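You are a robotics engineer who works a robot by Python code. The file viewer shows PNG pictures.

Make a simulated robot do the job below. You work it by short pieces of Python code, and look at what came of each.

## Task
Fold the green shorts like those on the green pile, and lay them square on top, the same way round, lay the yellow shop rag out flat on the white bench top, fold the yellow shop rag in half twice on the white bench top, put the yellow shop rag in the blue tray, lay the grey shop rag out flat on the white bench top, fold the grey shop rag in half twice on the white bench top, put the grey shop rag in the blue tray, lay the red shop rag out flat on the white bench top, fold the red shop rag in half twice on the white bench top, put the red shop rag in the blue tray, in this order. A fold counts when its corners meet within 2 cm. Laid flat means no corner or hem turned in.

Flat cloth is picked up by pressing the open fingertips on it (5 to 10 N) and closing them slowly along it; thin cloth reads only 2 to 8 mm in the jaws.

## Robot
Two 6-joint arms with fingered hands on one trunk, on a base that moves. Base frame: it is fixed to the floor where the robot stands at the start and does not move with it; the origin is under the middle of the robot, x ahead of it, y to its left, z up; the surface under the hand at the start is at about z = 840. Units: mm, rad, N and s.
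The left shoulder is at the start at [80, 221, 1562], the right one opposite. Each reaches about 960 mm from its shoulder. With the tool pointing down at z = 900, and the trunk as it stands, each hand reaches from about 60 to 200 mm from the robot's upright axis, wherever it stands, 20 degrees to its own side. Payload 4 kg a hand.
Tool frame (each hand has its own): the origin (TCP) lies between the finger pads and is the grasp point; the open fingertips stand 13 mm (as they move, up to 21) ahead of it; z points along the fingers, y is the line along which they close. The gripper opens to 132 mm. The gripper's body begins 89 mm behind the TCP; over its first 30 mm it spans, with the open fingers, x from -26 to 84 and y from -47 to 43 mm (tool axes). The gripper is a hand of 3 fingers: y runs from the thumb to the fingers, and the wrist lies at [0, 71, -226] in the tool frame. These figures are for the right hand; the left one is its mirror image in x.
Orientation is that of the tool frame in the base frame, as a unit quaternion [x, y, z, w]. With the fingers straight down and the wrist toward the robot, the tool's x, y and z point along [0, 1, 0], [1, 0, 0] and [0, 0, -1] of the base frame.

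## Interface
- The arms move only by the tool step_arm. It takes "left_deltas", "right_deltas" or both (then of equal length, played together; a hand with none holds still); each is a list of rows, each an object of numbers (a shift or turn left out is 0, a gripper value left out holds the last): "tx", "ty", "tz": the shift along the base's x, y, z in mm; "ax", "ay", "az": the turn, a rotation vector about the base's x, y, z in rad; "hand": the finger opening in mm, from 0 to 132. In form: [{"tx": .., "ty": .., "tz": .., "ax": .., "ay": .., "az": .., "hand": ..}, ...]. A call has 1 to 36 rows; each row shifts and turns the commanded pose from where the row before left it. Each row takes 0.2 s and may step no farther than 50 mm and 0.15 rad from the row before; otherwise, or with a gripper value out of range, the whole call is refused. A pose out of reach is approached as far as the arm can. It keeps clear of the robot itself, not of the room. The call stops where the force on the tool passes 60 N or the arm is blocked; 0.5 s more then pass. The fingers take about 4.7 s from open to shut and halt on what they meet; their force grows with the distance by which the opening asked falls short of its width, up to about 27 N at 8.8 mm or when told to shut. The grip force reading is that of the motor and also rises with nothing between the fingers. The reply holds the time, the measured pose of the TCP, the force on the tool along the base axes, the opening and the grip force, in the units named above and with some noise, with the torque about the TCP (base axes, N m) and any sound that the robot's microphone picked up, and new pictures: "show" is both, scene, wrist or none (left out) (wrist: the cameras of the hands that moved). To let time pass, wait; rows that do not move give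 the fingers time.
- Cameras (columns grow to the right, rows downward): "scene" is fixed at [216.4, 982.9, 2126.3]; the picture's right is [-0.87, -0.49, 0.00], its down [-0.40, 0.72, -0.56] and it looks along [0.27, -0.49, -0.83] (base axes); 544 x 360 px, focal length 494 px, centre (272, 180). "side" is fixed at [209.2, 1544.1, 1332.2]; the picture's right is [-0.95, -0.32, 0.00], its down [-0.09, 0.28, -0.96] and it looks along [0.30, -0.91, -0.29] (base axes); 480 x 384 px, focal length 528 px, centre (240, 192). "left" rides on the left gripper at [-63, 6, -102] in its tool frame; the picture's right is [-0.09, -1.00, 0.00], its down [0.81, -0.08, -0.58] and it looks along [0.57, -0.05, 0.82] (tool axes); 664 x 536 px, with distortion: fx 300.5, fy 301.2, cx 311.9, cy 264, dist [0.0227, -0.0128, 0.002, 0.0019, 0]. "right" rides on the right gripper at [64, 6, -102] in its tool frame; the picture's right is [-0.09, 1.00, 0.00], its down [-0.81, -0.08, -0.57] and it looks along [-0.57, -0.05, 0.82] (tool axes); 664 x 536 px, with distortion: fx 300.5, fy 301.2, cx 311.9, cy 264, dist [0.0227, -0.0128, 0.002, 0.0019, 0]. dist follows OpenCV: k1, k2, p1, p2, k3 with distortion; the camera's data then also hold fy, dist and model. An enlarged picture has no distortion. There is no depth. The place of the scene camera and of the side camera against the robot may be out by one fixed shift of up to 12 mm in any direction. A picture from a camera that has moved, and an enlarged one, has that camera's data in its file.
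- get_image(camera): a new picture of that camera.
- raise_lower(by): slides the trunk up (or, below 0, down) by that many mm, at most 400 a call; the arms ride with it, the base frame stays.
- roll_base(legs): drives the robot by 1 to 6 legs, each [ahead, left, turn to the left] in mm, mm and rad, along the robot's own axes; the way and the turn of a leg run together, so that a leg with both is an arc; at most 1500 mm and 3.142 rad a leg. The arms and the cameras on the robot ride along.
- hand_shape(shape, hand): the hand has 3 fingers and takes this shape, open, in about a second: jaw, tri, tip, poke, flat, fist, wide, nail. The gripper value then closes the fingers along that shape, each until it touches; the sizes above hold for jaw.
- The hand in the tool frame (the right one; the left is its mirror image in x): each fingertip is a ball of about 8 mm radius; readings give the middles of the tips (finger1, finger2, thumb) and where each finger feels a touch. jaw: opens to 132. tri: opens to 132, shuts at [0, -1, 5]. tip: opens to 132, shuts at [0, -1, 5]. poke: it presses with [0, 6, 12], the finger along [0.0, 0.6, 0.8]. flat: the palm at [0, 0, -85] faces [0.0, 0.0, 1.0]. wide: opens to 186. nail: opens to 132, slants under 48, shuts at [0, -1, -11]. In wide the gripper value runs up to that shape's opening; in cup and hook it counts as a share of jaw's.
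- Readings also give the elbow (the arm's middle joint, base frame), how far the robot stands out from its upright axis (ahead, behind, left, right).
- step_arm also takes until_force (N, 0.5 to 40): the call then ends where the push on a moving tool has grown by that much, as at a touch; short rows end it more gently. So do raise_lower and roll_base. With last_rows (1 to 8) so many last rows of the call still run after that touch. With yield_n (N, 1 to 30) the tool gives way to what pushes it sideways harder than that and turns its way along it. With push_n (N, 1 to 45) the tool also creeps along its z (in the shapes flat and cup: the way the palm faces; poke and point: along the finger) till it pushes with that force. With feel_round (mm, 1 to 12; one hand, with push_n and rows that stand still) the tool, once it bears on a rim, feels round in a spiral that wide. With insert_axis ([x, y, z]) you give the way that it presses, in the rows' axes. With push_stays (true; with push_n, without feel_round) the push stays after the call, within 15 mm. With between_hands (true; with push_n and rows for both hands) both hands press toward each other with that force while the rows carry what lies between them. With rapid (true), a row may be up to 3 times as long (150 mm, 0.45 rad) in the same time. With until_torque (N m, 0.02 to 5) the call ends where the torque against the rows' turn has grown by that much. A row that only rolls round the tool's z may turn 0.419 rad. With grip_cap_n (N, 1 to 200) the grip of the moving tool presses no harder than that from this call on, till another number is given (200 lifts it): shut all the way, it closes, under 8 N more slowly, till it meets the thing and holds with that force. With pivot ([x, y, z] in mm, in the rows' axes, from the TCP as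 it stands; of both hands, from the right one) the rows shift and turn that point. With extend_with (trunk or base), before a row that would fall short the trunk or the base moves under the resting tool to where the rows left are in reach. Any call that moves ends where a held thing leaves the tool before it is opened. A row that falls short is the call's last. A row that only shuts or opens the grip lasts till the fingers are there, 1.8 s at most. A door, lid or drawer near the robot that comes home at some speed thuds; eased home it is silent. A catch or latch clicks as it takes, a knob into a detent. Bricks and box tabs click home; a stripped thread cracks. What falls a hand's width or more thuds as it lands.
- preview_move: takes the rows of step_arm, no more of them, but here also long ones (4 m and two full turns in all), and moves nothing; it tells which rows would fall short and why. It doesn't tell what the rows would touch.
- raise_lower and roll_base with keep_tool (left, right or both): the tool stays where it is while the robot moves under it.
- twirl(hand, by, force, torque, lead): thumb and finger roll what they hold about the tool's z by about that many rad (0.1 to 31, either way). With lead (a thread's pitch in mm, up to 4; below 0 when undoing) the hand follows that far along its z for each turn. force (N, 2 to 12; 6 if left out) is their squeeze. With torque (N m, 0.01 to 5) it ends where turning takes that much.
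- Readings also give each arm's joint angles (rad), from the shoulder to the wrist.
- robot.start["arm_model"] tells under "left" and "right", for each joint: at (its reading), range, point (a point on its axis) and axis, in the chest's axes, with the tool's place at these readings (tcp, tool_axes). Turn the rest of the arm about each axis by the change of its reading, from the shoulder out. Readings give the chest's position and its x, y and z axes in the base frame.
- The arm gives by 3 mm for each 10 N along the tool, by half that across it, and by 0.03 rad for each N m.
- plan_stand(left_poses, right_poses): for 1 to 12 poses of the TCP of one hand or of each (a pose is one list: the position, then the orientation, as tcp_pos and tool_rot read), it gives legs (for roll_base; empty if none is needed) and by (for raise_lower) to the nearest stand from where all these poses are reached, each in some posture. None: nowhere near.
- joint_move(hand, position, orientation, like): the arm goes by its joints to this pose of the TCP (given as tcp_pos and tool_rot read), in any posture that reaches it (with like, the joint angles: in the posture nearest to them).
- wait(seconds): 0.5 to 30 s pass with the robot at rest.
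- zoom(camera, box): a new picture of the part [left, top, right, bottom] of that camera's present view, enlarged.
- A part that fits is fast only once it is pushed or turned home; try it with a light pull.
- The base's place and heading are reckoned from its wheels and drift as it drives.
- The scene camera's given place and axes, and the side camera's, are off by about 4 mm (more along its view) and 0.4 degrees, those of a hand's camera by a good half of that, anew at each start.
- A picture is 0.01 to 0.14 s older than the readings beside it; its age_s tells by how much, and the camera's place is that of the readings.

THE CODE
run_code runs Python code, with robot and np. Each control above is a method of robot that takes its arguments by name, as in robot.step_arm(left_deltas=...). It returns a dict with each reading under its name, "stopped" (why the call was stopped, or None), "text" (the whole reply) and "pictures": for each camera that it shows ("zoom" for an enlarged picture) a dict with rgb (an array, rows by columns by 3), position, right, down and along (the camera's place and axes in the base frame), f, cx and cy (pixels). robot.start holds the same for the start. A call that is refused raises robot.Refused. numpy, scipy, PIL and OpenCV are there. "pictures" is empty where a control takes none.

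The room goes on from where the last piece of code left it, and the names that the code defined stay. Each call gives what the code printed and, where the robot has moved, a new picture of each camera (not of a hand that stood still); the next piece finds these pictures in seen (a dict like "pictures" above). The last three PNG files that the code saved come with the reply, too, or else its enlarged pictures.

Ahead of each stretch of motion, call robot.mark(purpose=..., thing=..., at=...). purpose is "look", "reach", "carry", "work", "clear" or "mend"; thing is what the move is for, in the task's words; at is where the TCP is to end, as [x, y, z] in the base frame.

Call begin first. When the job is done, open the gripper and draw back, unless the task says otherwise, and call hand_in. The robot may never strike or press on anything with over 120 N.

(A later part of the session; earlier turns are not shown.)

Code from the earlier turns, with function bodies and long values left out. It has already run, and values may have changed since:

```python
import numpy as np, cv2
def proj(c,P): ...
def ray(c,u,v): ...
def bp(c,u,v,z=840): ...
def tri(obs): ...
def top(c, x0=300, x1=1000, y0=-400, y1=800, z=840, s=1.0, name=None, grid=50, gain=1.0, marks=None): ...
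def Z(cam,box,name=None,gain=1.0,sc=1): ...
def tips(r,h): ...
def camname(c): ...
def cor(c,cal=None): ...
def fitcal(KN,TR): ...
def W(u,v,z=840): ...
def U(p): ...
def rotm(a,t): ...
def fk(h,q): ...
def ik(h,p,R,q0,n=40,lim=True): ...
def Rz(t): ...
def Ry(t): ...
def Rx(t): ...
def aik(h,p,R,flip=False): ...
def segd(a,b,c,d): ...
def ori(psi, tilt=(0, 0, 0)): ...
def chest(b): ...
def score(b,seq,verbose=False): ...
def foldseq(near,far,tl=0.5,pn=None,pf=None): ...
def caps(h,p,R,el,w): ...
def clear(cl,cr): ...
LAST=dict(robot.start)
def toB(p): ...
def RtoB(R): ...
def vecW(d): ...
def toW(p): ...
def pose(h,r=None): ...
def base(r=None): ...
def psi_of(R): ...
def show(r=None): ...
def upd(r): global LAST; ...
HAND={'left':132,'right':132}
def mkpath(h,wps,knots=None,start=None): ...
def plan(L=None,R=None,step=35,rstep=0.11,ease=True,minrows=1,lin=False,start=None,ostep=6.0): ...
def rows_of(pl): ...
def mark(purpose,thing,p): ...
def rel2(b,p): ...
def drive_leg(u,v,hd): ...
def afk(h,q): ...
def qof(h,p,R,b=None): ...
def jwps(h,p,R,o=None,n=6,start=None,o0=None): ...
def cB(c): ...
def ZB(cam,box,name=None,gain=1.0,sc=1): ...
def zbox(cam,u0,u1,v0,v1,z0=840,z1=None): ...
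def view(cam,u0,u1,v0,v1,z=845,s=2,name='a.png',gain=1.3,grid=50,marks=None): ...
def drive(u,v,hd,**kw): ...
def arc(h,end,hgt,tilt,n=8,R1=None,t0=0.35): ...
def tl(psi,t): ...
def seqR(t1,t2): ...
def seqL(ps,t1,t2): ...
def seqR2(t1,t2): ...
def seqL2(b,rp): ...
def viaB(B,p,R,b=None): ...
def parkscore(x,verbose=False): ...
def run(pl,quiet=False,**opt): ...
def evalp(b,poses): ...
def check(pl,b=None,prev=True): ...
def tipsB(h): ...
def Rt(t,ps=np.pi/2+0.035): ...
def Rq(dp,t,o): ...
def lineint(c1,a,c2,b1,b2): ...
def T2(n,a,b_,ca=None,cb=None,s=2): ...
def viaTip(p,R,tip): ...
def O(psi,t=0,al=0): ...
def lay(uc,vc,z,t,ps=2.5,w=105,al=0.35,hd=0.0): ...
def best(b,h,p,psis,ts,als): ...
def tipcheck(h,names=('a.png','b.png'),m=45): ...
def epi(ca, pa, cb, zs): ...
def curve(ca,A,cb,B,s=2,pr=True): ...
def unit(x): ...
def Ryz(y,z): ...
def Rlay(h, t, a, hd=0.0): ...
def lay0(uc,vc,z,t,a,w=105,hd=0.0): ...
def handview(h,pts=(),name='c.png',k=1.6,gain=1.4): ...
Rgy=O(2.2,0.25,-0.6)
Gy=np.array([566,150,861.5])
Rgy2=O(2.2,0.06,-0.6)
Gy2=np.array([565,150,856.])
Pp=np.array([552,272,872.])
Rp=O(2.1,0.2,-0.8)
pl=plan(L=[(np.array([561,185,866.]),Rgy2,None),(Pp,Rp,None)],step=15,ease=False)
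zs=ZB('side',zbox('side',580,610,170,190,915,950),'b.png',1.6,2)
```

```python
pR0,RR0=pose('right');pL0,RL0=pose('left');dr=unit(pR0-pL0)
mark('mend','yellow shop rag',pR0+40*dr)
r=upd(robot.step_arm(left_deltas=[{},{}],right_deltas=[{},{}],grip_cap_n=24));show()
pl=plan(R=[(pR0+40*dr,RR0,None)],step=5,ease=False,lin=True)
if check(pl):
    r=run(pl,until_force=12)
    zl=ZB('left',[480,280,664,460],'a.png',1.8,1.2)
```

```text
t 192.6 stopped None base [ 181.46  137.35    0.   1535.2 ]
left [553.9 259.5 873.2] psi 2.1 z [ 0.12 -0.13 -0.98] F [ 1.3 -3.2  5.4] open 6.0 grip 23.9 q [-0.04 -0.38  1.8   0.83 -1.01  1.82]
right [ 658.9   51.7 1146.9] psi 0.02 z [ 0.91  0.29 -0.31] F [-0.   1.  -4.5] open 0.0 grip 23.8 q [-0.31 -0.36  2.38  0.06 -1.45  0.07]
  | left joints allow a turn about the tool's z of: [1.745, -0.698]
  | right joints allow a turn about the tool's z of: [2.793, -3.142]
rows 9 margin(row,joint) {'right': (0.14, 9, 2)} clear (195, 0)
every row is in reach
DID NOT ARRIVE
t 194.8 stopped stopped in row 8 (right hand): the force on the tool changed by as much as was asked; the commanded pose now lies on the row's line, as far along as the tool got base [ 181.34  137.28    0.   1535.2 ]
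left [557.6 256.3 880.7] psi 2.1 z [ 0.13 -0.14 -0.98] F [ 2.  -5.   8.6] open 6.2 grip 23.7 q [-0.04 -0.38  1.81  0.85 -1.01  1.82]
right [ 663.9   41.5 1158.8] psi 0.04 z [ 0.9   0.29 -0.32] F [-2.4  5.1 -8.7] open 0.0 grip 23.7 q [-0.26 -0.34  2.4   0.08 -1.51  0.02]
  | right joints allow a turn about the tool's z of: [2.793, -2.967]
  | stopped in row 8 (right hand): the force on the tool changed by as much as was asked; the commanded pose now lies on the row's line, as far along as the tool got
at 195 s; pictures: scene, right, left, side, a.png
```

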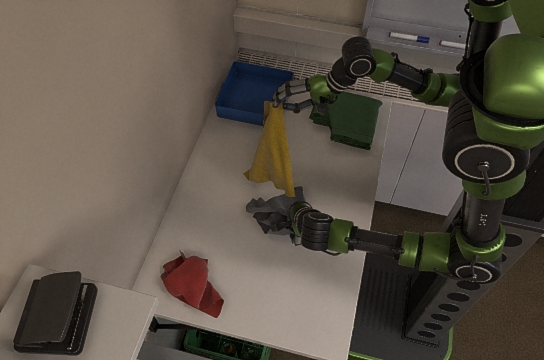

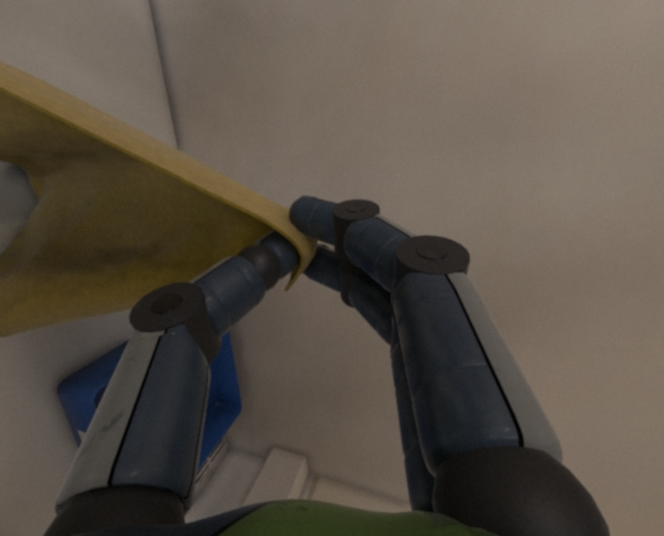

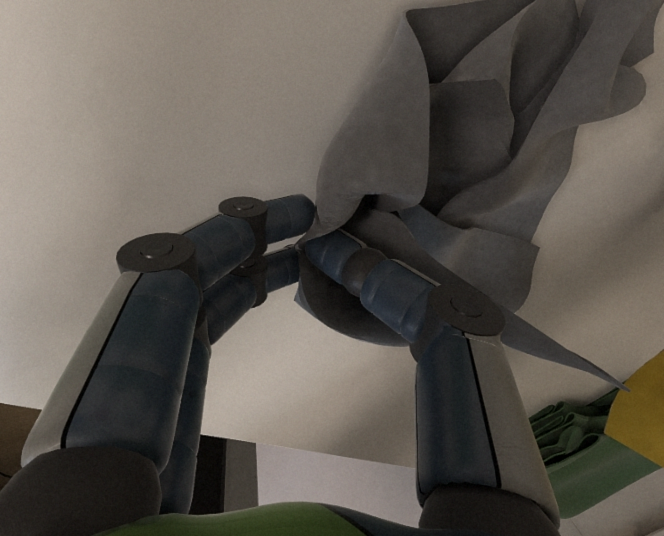

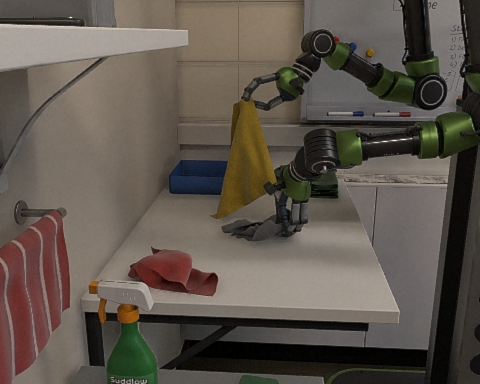

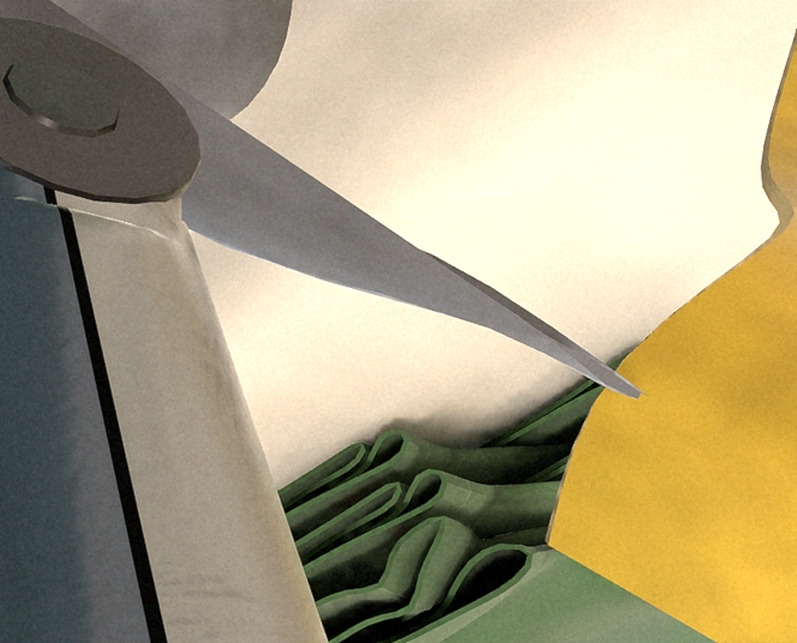

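```python
print(LAST['right_fingertips'],LAST['left_fingertips'])
pR0,RR0=pose('right');pL0,RL0=pose('left')
mark('mend','grey shop rag',pL0+[-8,30,-6])
r=upd(robot.step_arm(left_deltas=[{}],right_deltas=[{}],grip_cap_n=200))
pl=plan(R=[(pR0+[30,-30,12],RR0,None)],L=[(pL0+[-8,30,-6],RL0,None)],step=6,ease=False,lin=True)
if check(pl):
    r=run(pl,until_force=15)
    print(LAST['right_fingertips'],LAST['left_fingertips'])
    zl=ZB('left',[480,280,664,460],'a.png',1.8,1.2)
```

```text
[[11.3, 2.2, 5.1], [-12.9, 3.7, 5.5], [0.0, -5.8, 4.9]] [[-11.9, 6.1, 3.4], [12.1, 5.9, 3.4], [-0.4, -6.7, 1.0]]
rows 8 margin(row,joint) {'left': (0.27, 8, 1), 'right': (0.18, 1, 2)} clear (205, 0)
every row is in reach
DID NOT ARRIVE
t 197.7 stopped stopped in row 6 (left hand): the force on the tool changed by as much as was asked; the commanded pose now lies on the row's line, as far along as the tool got base [ 181.26  137.4     0.   1535.2 ]
left [558.2 267.1 886.5] psi 2.11 z [ 0.15 -0.16 -0.98] F [ 5.  -7.7  9.6] open 7.4 grip 27.1 q [ 0.02 -0.39  1.83  0.89 -1.05  1.76]
right [ 675.7   31.6 1156.3] psi 0.06 z [ 0.89  0.3  -0.33] F [-3.8  7.5 -9.8] open 0.0 grip 27.2 q [-0.2  -0.3   2.38  0.12 -1.54 -0.04]
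  | left joints allow a turn about the tool's z of: [1.745, -0.698]
  | right joints allow a turn about the tool's z of: [2.967, -2.793]
  | stopped in row 6 (left hand): the force on the tool changed by as much as was asked; the commanded pose now lies on the row's line, as far along as the tool got
[[11.8, 0.8, 5.2], [-11.2, 3.6, 5.3], [-0.3, -7.3, 4.8]] [[-12.1, 5.7, 2.9], [11.6, 3.9, 3.8], [0.3, -8.8, 1.0]]
at 198 s; pictures: scene, right, left, side, a.png
```

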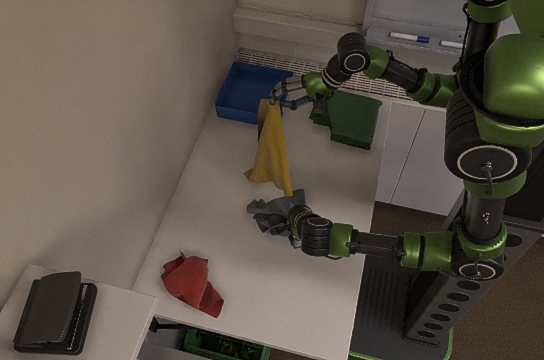

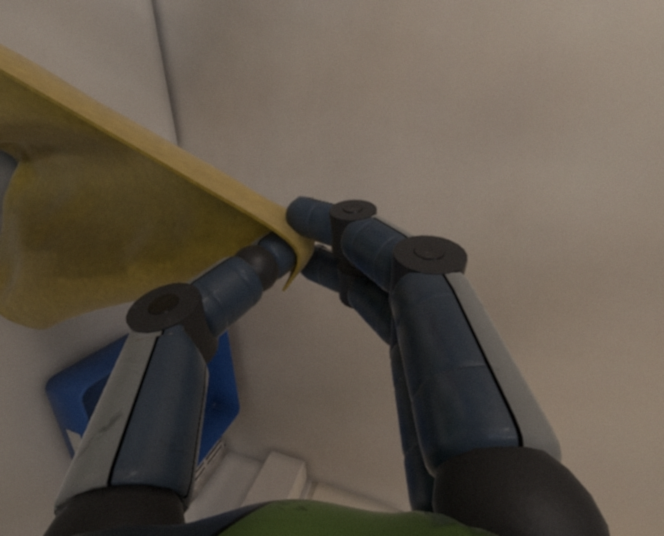

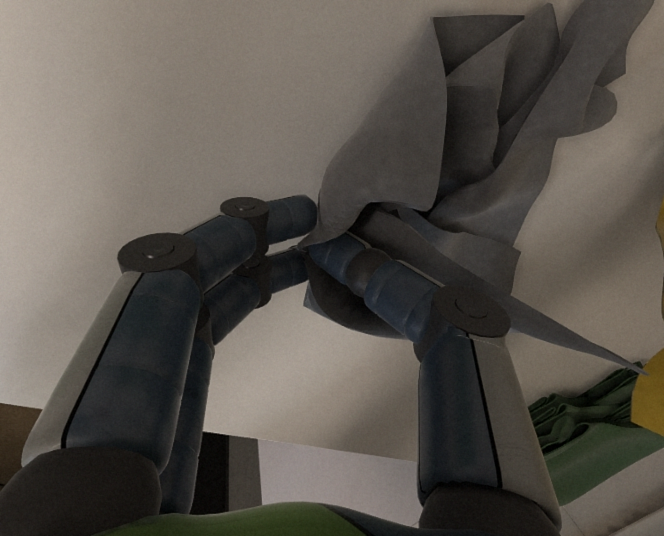

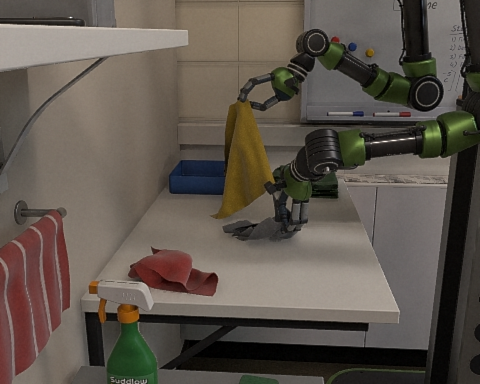

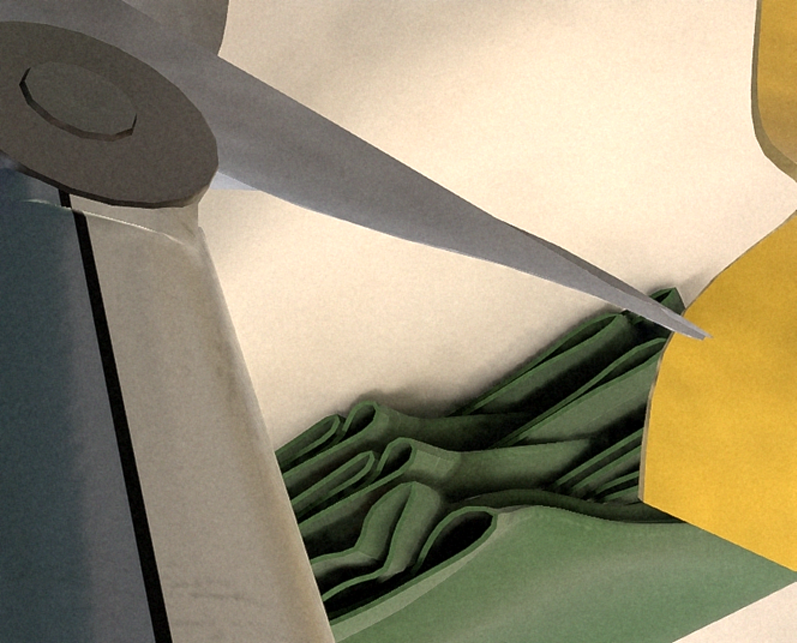

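```python
mark('mend','grey shop rag',pose('left')[0]+[-5,45,-3])
def row(d,**k):
    w=vecW(np.array(d,float));return dict(tx=round(float(w[0]),2),ty=round(float(w[1]),2),tz=round(float(w[2]),2),**k)
r=upd(robot.step_arm(left_deltas=[row([-3,23,-2]),row([-2,22,-1])],right_deltas=[row([10,-13,5]),row([10,-12,5])]));show()
print(LAST['right_fingertips'],LAST['left_fingertips'])
za=ZB('side',zbox('side',520,780,30,300,840,1180),'a.png',1.4,2)
zb=ZB('scene',zbox('scene',520,780,0,330,840,1180),'b.png',1.4,2)
```

```text
t 198.9 stopped None base [ 181.97  137.32    0.   1535.2 ]
left [555.  309.8 886.6] psi 2.11 z [ 0.15 -0.17 -0.97] F [  9.9 -18.6  15.8] open 7.4 grip 27.0 q [ 0.21 -0.38  1.82  0.92 -1.2   1.64]
right [ 693.4    9.6 1163.3] psi 0.06 z [ 0.89  0.31 -0.34] F [ -9.2  18.1 -16.7] open 0.0 grip 26.8 q [-0.1  -0.25  2.36  0.18 -1.6  -0.13]
  | left joints allow a turn about the tool's z of: [1.396, -0.873]
  | right joints allow a turn about the tool's z of: [3.142, -2.618]
[[12.6, -0.8, 3.4], [-11.8, 1.9, 3.5], [-0.1, -10.2, 5.6]] [[-12.2, -4.9, -3.0], [11.9, -2.1, -0.8], [-0.4, -12.1, 1.9]]
at 200 s; pictures: scene, right, left, side, a.png, b.png
```

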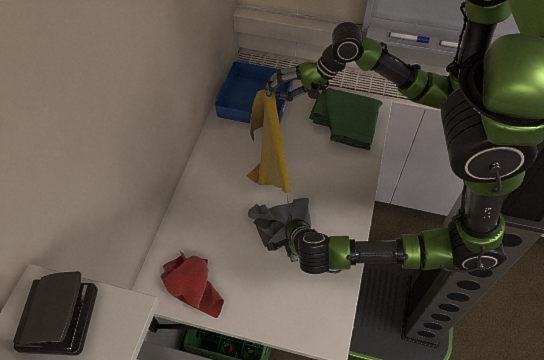

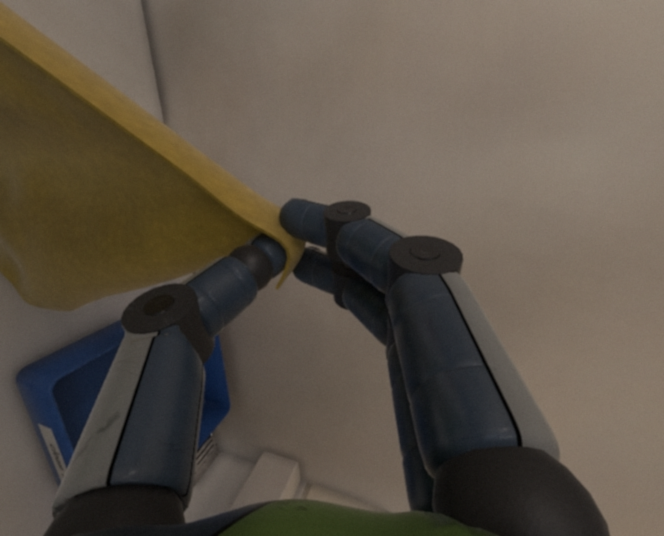

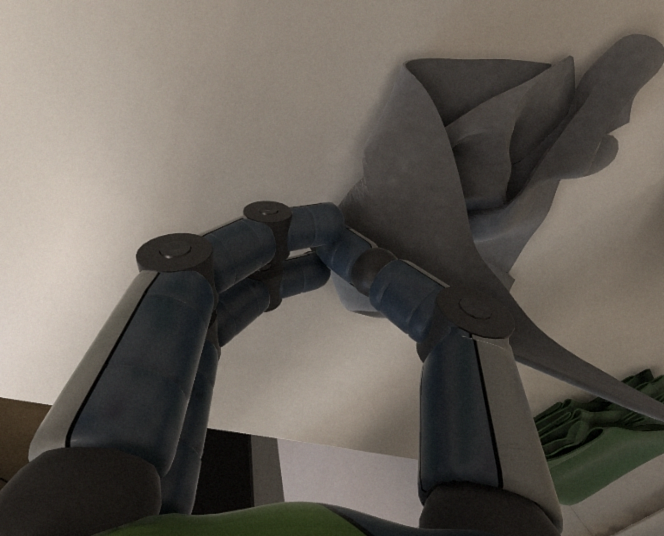

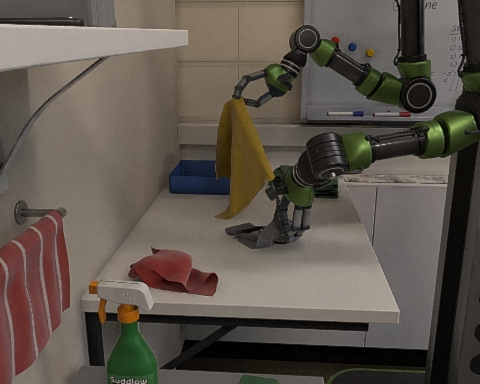

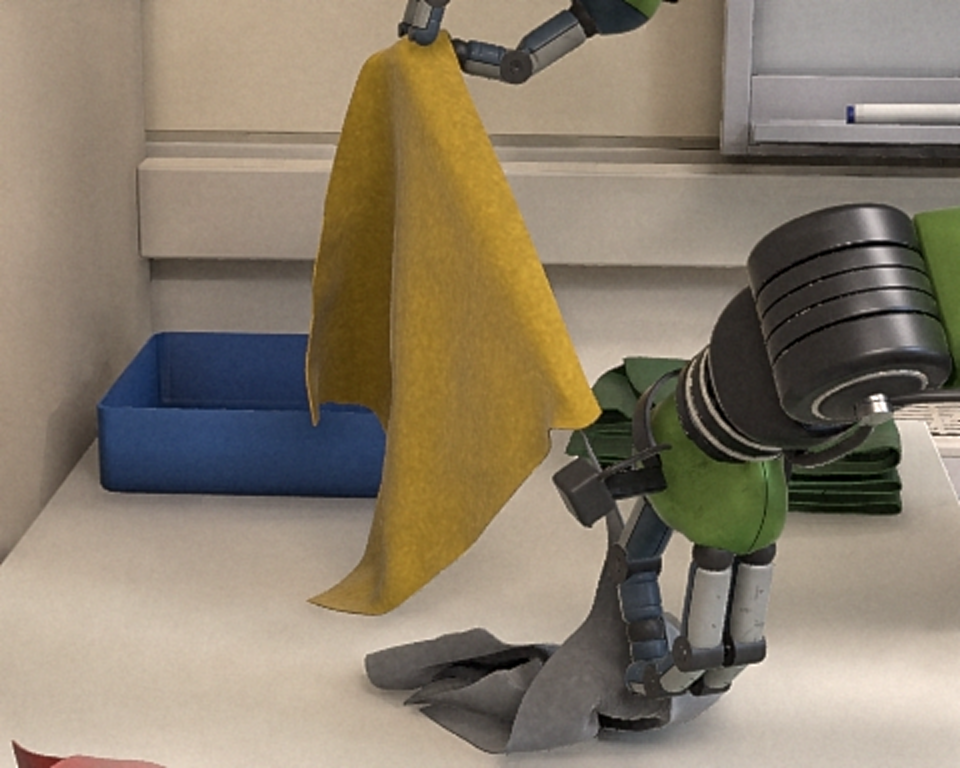

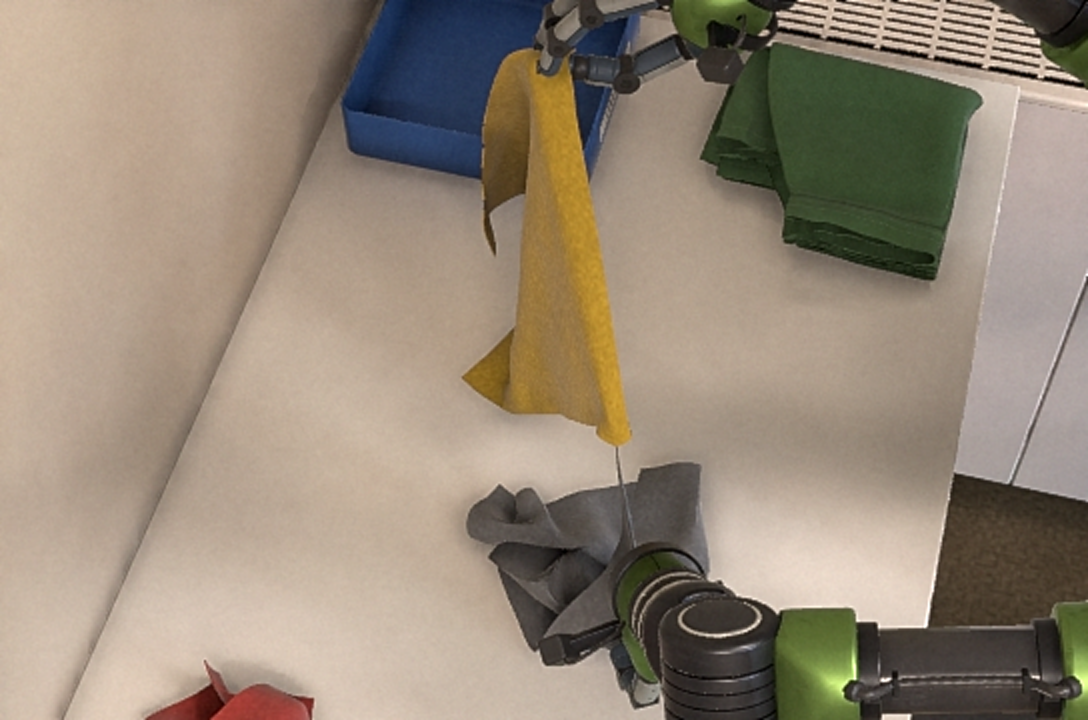

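```python
S=T2('snag',(583,430),(617,446),za,zb)
zs=ZB('side',zbox('side',S[0]-20,S[0]+20,S[1],S[1],S[2]-30,S[2]+20),'a.png',1.6,2)
zt=ZB('scene',zbox('scene',S[0]-25,S[0]+25,S[1]-20,S[1]+20,S[2],S[2]),'b.png',1.4,2)
cr=cB(robot.get_image(camera='right')['pictures']['right']);print(proj(cr,S))
cl=cB(robot.get_image(camera='left')['pictures']['left']);print(proj(cl,S))
```

```text
snag [598.9 200.4 982.6] [0.1, 0.1]
[-909.12341486 -698.39904982]
[801.4597105  473.22651918]
at 201 s; pictures: a.png, b.png
```

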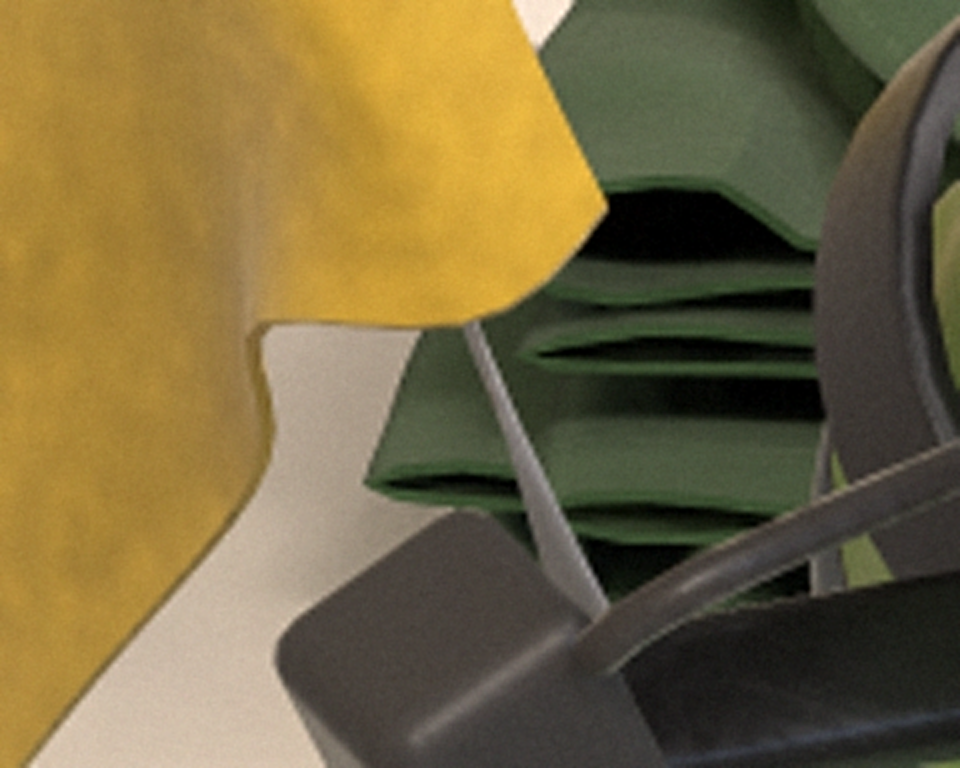

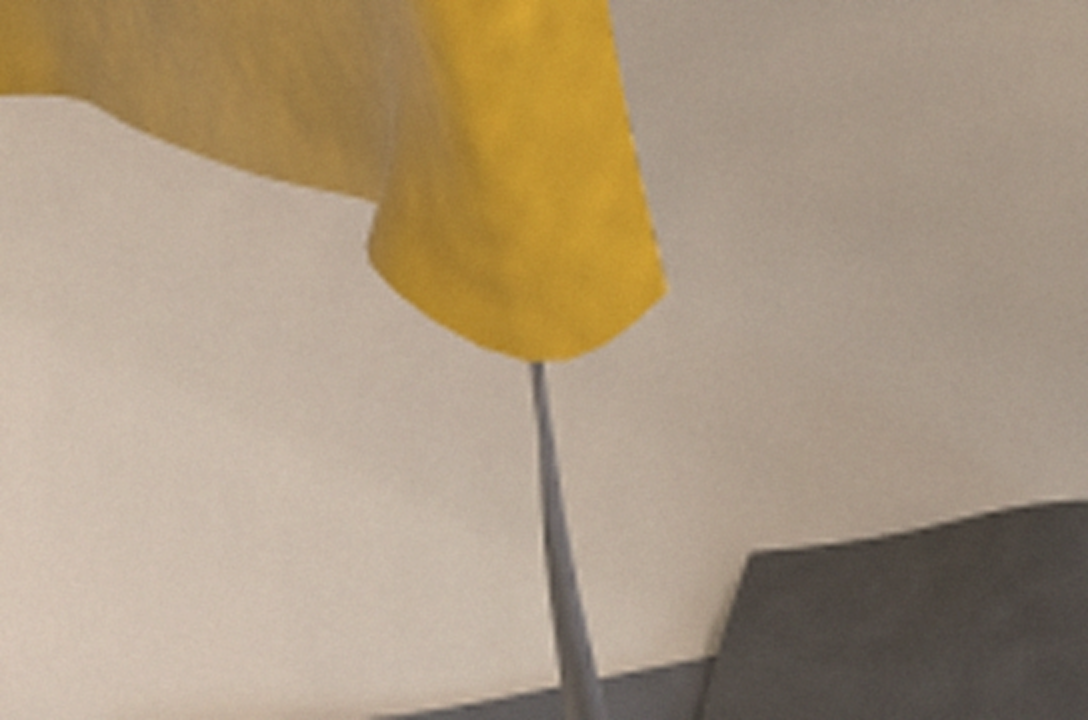

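```python
pL=np.array([560,215,900.]);pR=np.array([668,45,1150.])
mark('mend','grey shop rag',pL)
pl=plan(L=[(pL,O(2.1,0.2,-0.8),None)],R=[(pR,Rlay('right',1.25,0.3),None)],step=22)
if check(pl):
    run(pl,grip_cap_n=12)
    za=ZB('side',zbox('side',520,780,30,300,840,1180),'a.png',1.4,2)
    zb=ZB('scene',zbox('scene',520,780,0,330,840,1180),'b.png',1.4,2)
    cl=handview('left')
```

```text
rows 7 margin(row,joint) {'left': (0.22, 0, 2), 'right': (0.21, 7, 2)} clear (154, 7)
every row is in reach
DID NOT ARRIVE
t 202.9 stopped None base [ 181.55  137.32    0.   1535.2 ]
left [556.8 219.  893.1] psi 2.09 z [ 0.13 -0.13 -0.98] F [1.4 0.2 0. ] open 3.2 grip 12.3 q [-0.21 -0.37  1.85  0.75 -0.92  2.  ]
right [ 671.7   39.7 1157.3] psi -0.01 z [ 0.92  0.28 -0.29] F [ 0.   0.2 -0.3] open 0.0 grip 12.3 q [-0.26 -0.34  2.38  0.08 -1.46  0.03]
  | left joints allow a turn about the tool's z of: [1.745, -0.524]
  | right joints allow a turn about the tool's z of: [2.967, -2.967]
at 204 s; pictures: scene, right, left, side, a.png, b.png, c.png
```

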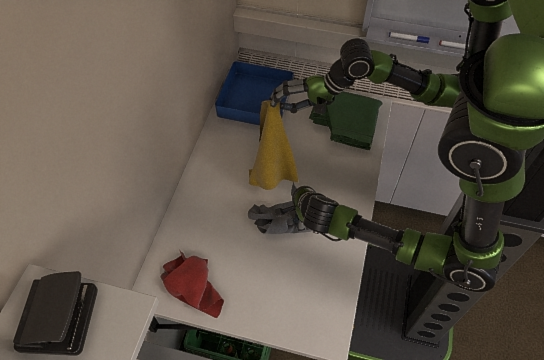

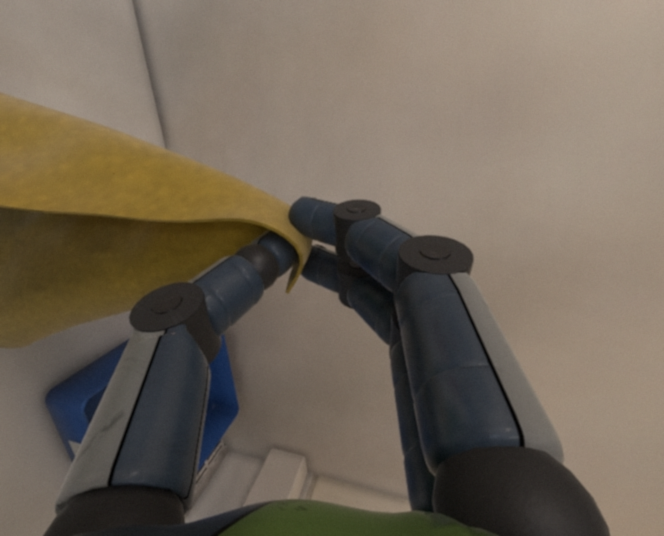

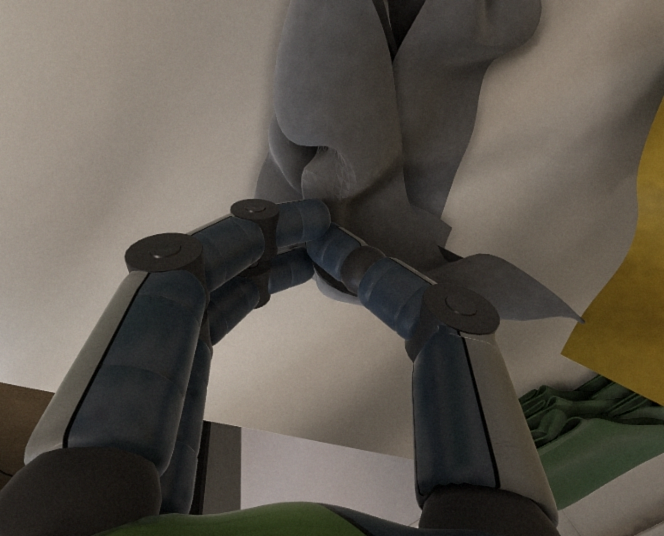

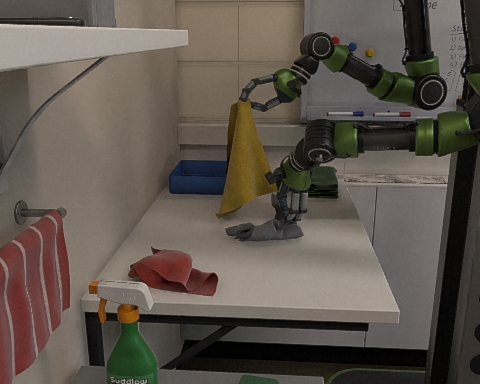

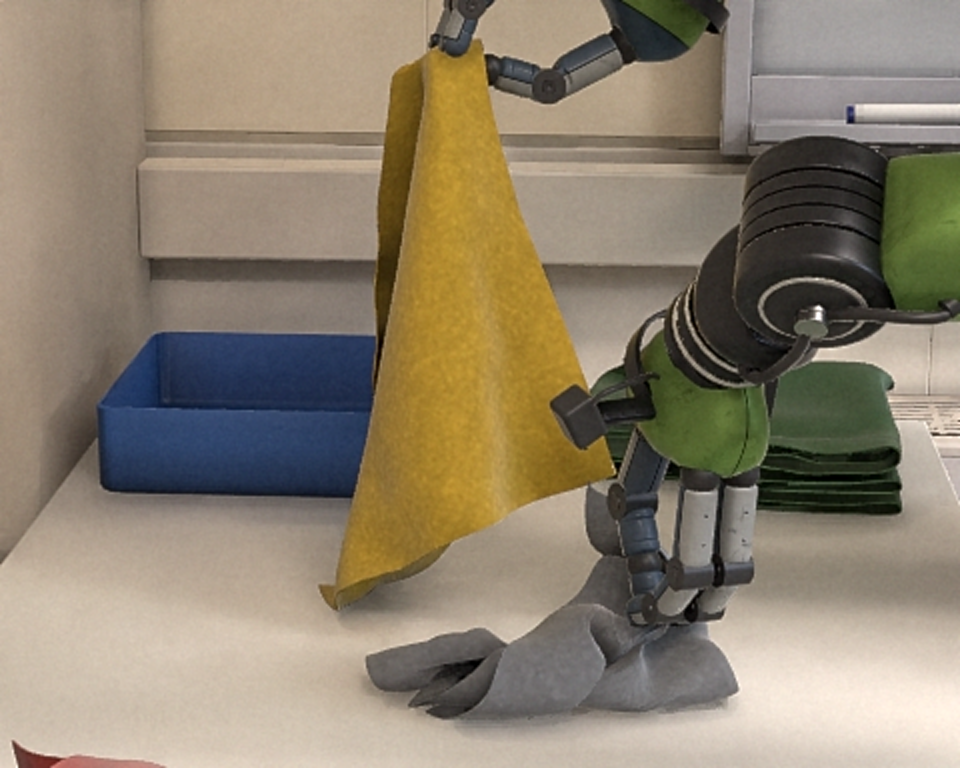

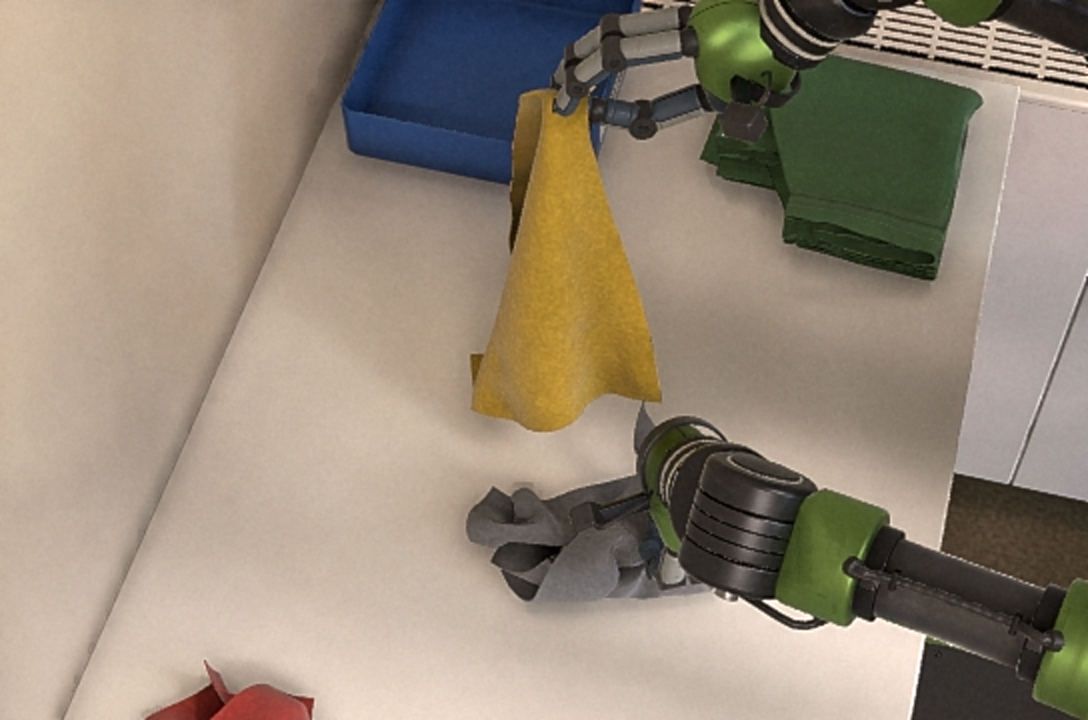

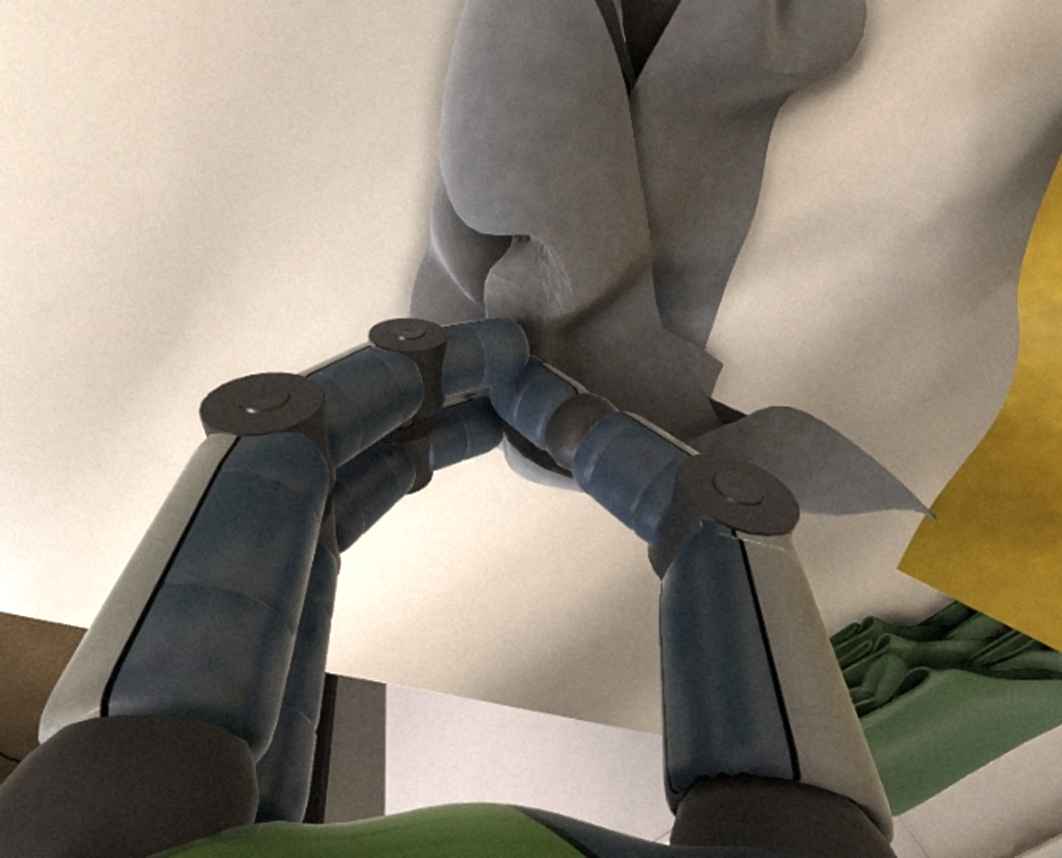

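```python
print(LAST['left_fingertips'])
zl=ZB('left',[545,290,625,355],'a.png',2.0,1.5)
S=T2('snag',(587,484),(644,402),za,zb)
zs=ZB('side',zbox('side',S[0]-20,S[0]+20,S[1],S[1],S[2]-25,S[2]+15),'b.png',1.6,2)
zt=ZB('scene',zbox('scene',S[0]-25,S[0]+25,S[1]-20,S[1]+20,S[2],S[2]),'c.png',1.4,2)
```

```text
[[-11.9, 0.0, 1.1], [12.3, 3.0, 1.6], [0.2, -8.4, 2.9]]
snag [595.7 125.2 930.5] [0.9, 0.9]
at 205 s; pictures: a.png, b.png, c.png
```

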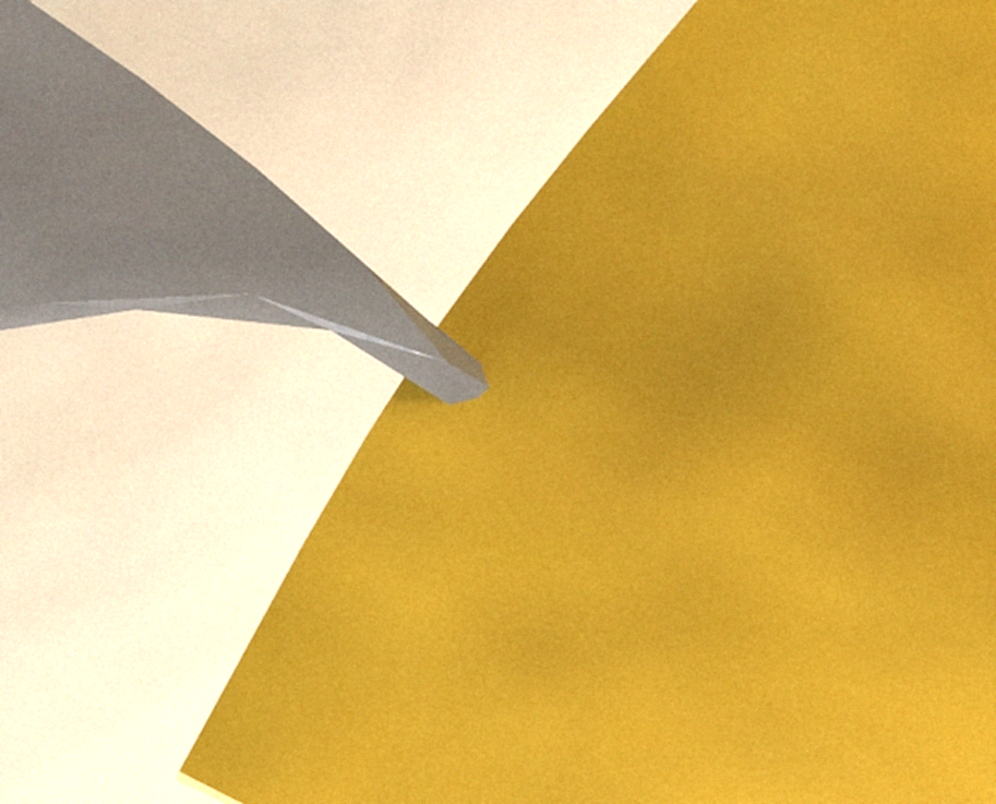

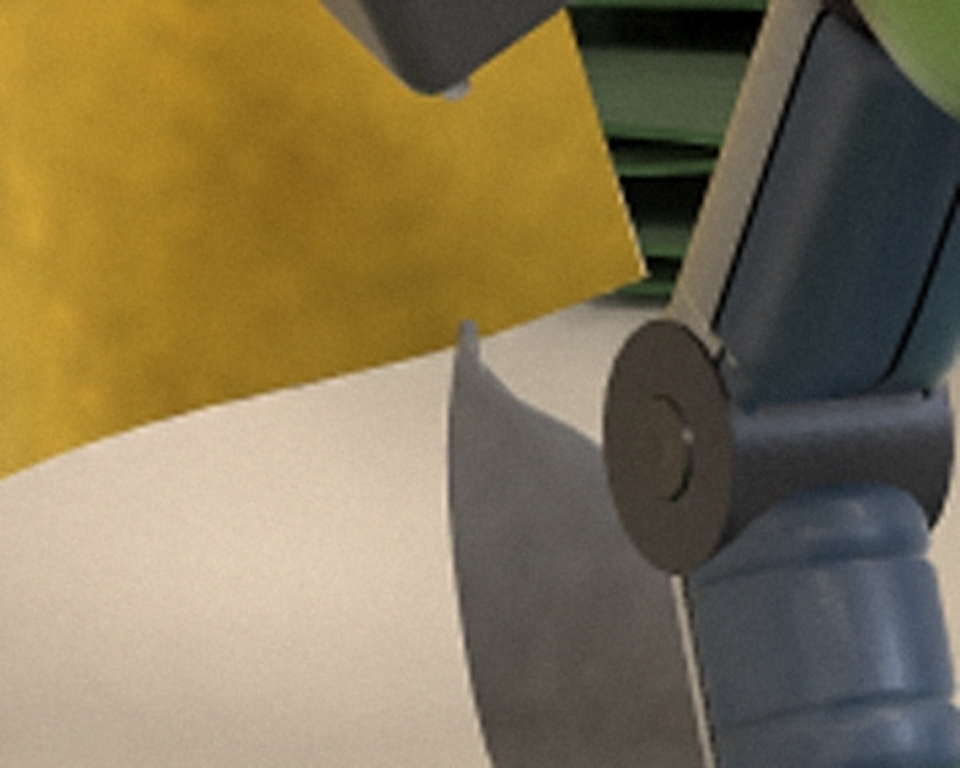

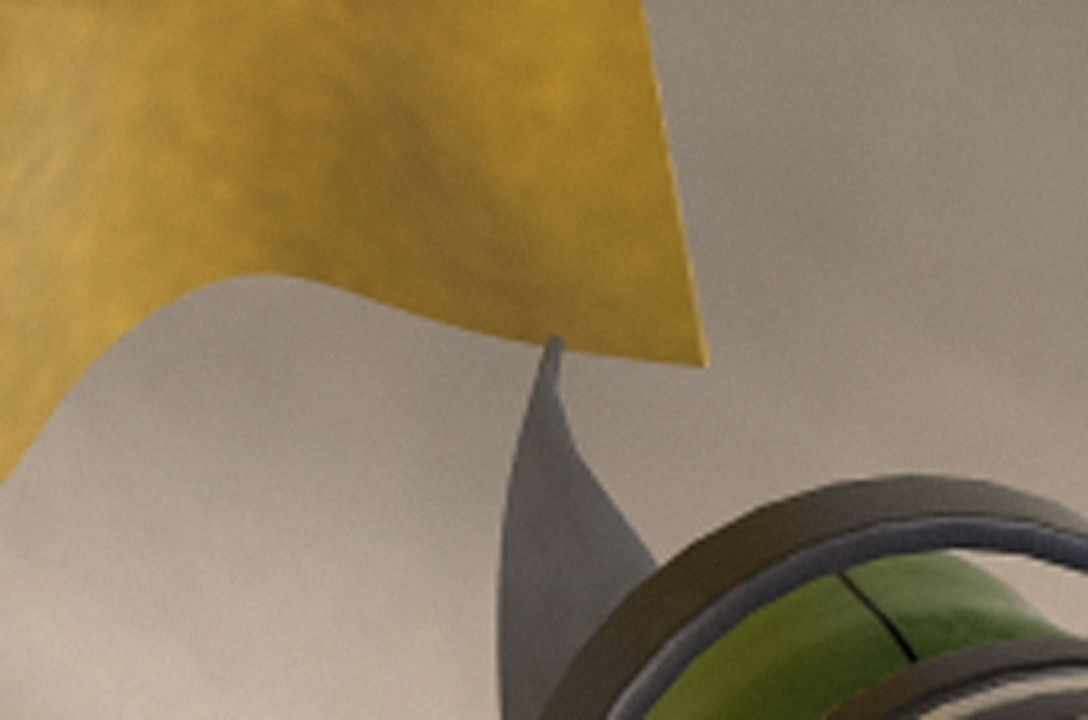

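```python
pL0,RL0=pose('left');pR0,RR0=pose('right')
pL=np.array([540,405,905.]);pR=np.array([715,-45,1165.])
mark('mend','grey shop rag',pL)
r=upd(robot.step_arm(left_deltas=[{},{}],right_deltas=[{},{}],grip_cap_n=200))
pl=plan(L=[(pL,O(2.1,0.3,-1.0),None)],R=[(pR,RR0,None)],step=40,ease=False,lin=True)
if check(pl):
    r=run(pl)
    print(r['text'][:300]);print(LAST['right_fingertips'],LAST['left_fingertips'])
    za=ZB('side',zbox('side',500,800,-30,400,840,1180),'a.png',1.4,2)
    zb=ZB('scene',zbox('scene',500,800,-60,430,840,1180),'b.png',1.4,2)
```

```text
rows 5 margin(row,joint) {'left': (0.16, 3, 4), 'right': (0.2, 0, 2)} clear (167, 0)
every row is in reach
DID NOT ARRIVE
t 207.6 stopped stopped in row 5 (left hand): the held thing left the tool; the commanded pose is now the measured one base [ 182.63  137.87    0.   1535.2 ]
left [540.8 403.7 904.4] psi 2.1 z [ 0.16 -0.25 -0.95] F [ 0.3 -0.3  0.2] open 0.2 grip 22.0 q [ 0.66 -0.3   1.79  1.   -1.62  1.42]
right [ 716.   -44.3 1164.8] psi -0.01 z [ 0.92  0.28 -0.29] F [-0.4  0.5 -0.4] open 0.0 grip 26.7 q [ 0.09 -0.22  2.31  0.27 -1.56 -0.27]
  | left joints allow a turn about the tool's z of: [0.698, -0.524]
  | right joints allow a turn about the tool's z of: [3.316, -2.443]
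  | stopped in row 5 (left hand): the held thing left the tool; the commanded pose is now the measured one
time: 207.6
left_tcp_pos: [427.1, 528.3, 904.4]
left_tool_rot: [-0.375, 0.914, -0.137, 0.064]
left_wrist_force: [0.4, -0.2, 0.2]
left_torque: [0.04, 0.06, -0.01]
left_opening: 0.2
left_gripper_force: 22.0
left_shape: jaw
left_fingertips: [[-12.1, -1.9, 0.0], [12.2, -0.9, 0.9], [-0.3, -3.9, 1.2]]
lef
[[12.3, 1.1, 4.0], [-11.9, 2.3, 3.5], [-0.3, -6.7, 6.3]] [[-12.1, -1.9, 0.0], [12.2, -0.9, 0.9], [-0.3, -3.9, 1.2]]
at 208 s; pictures: scene, right, left, side, a.png, b.png
```

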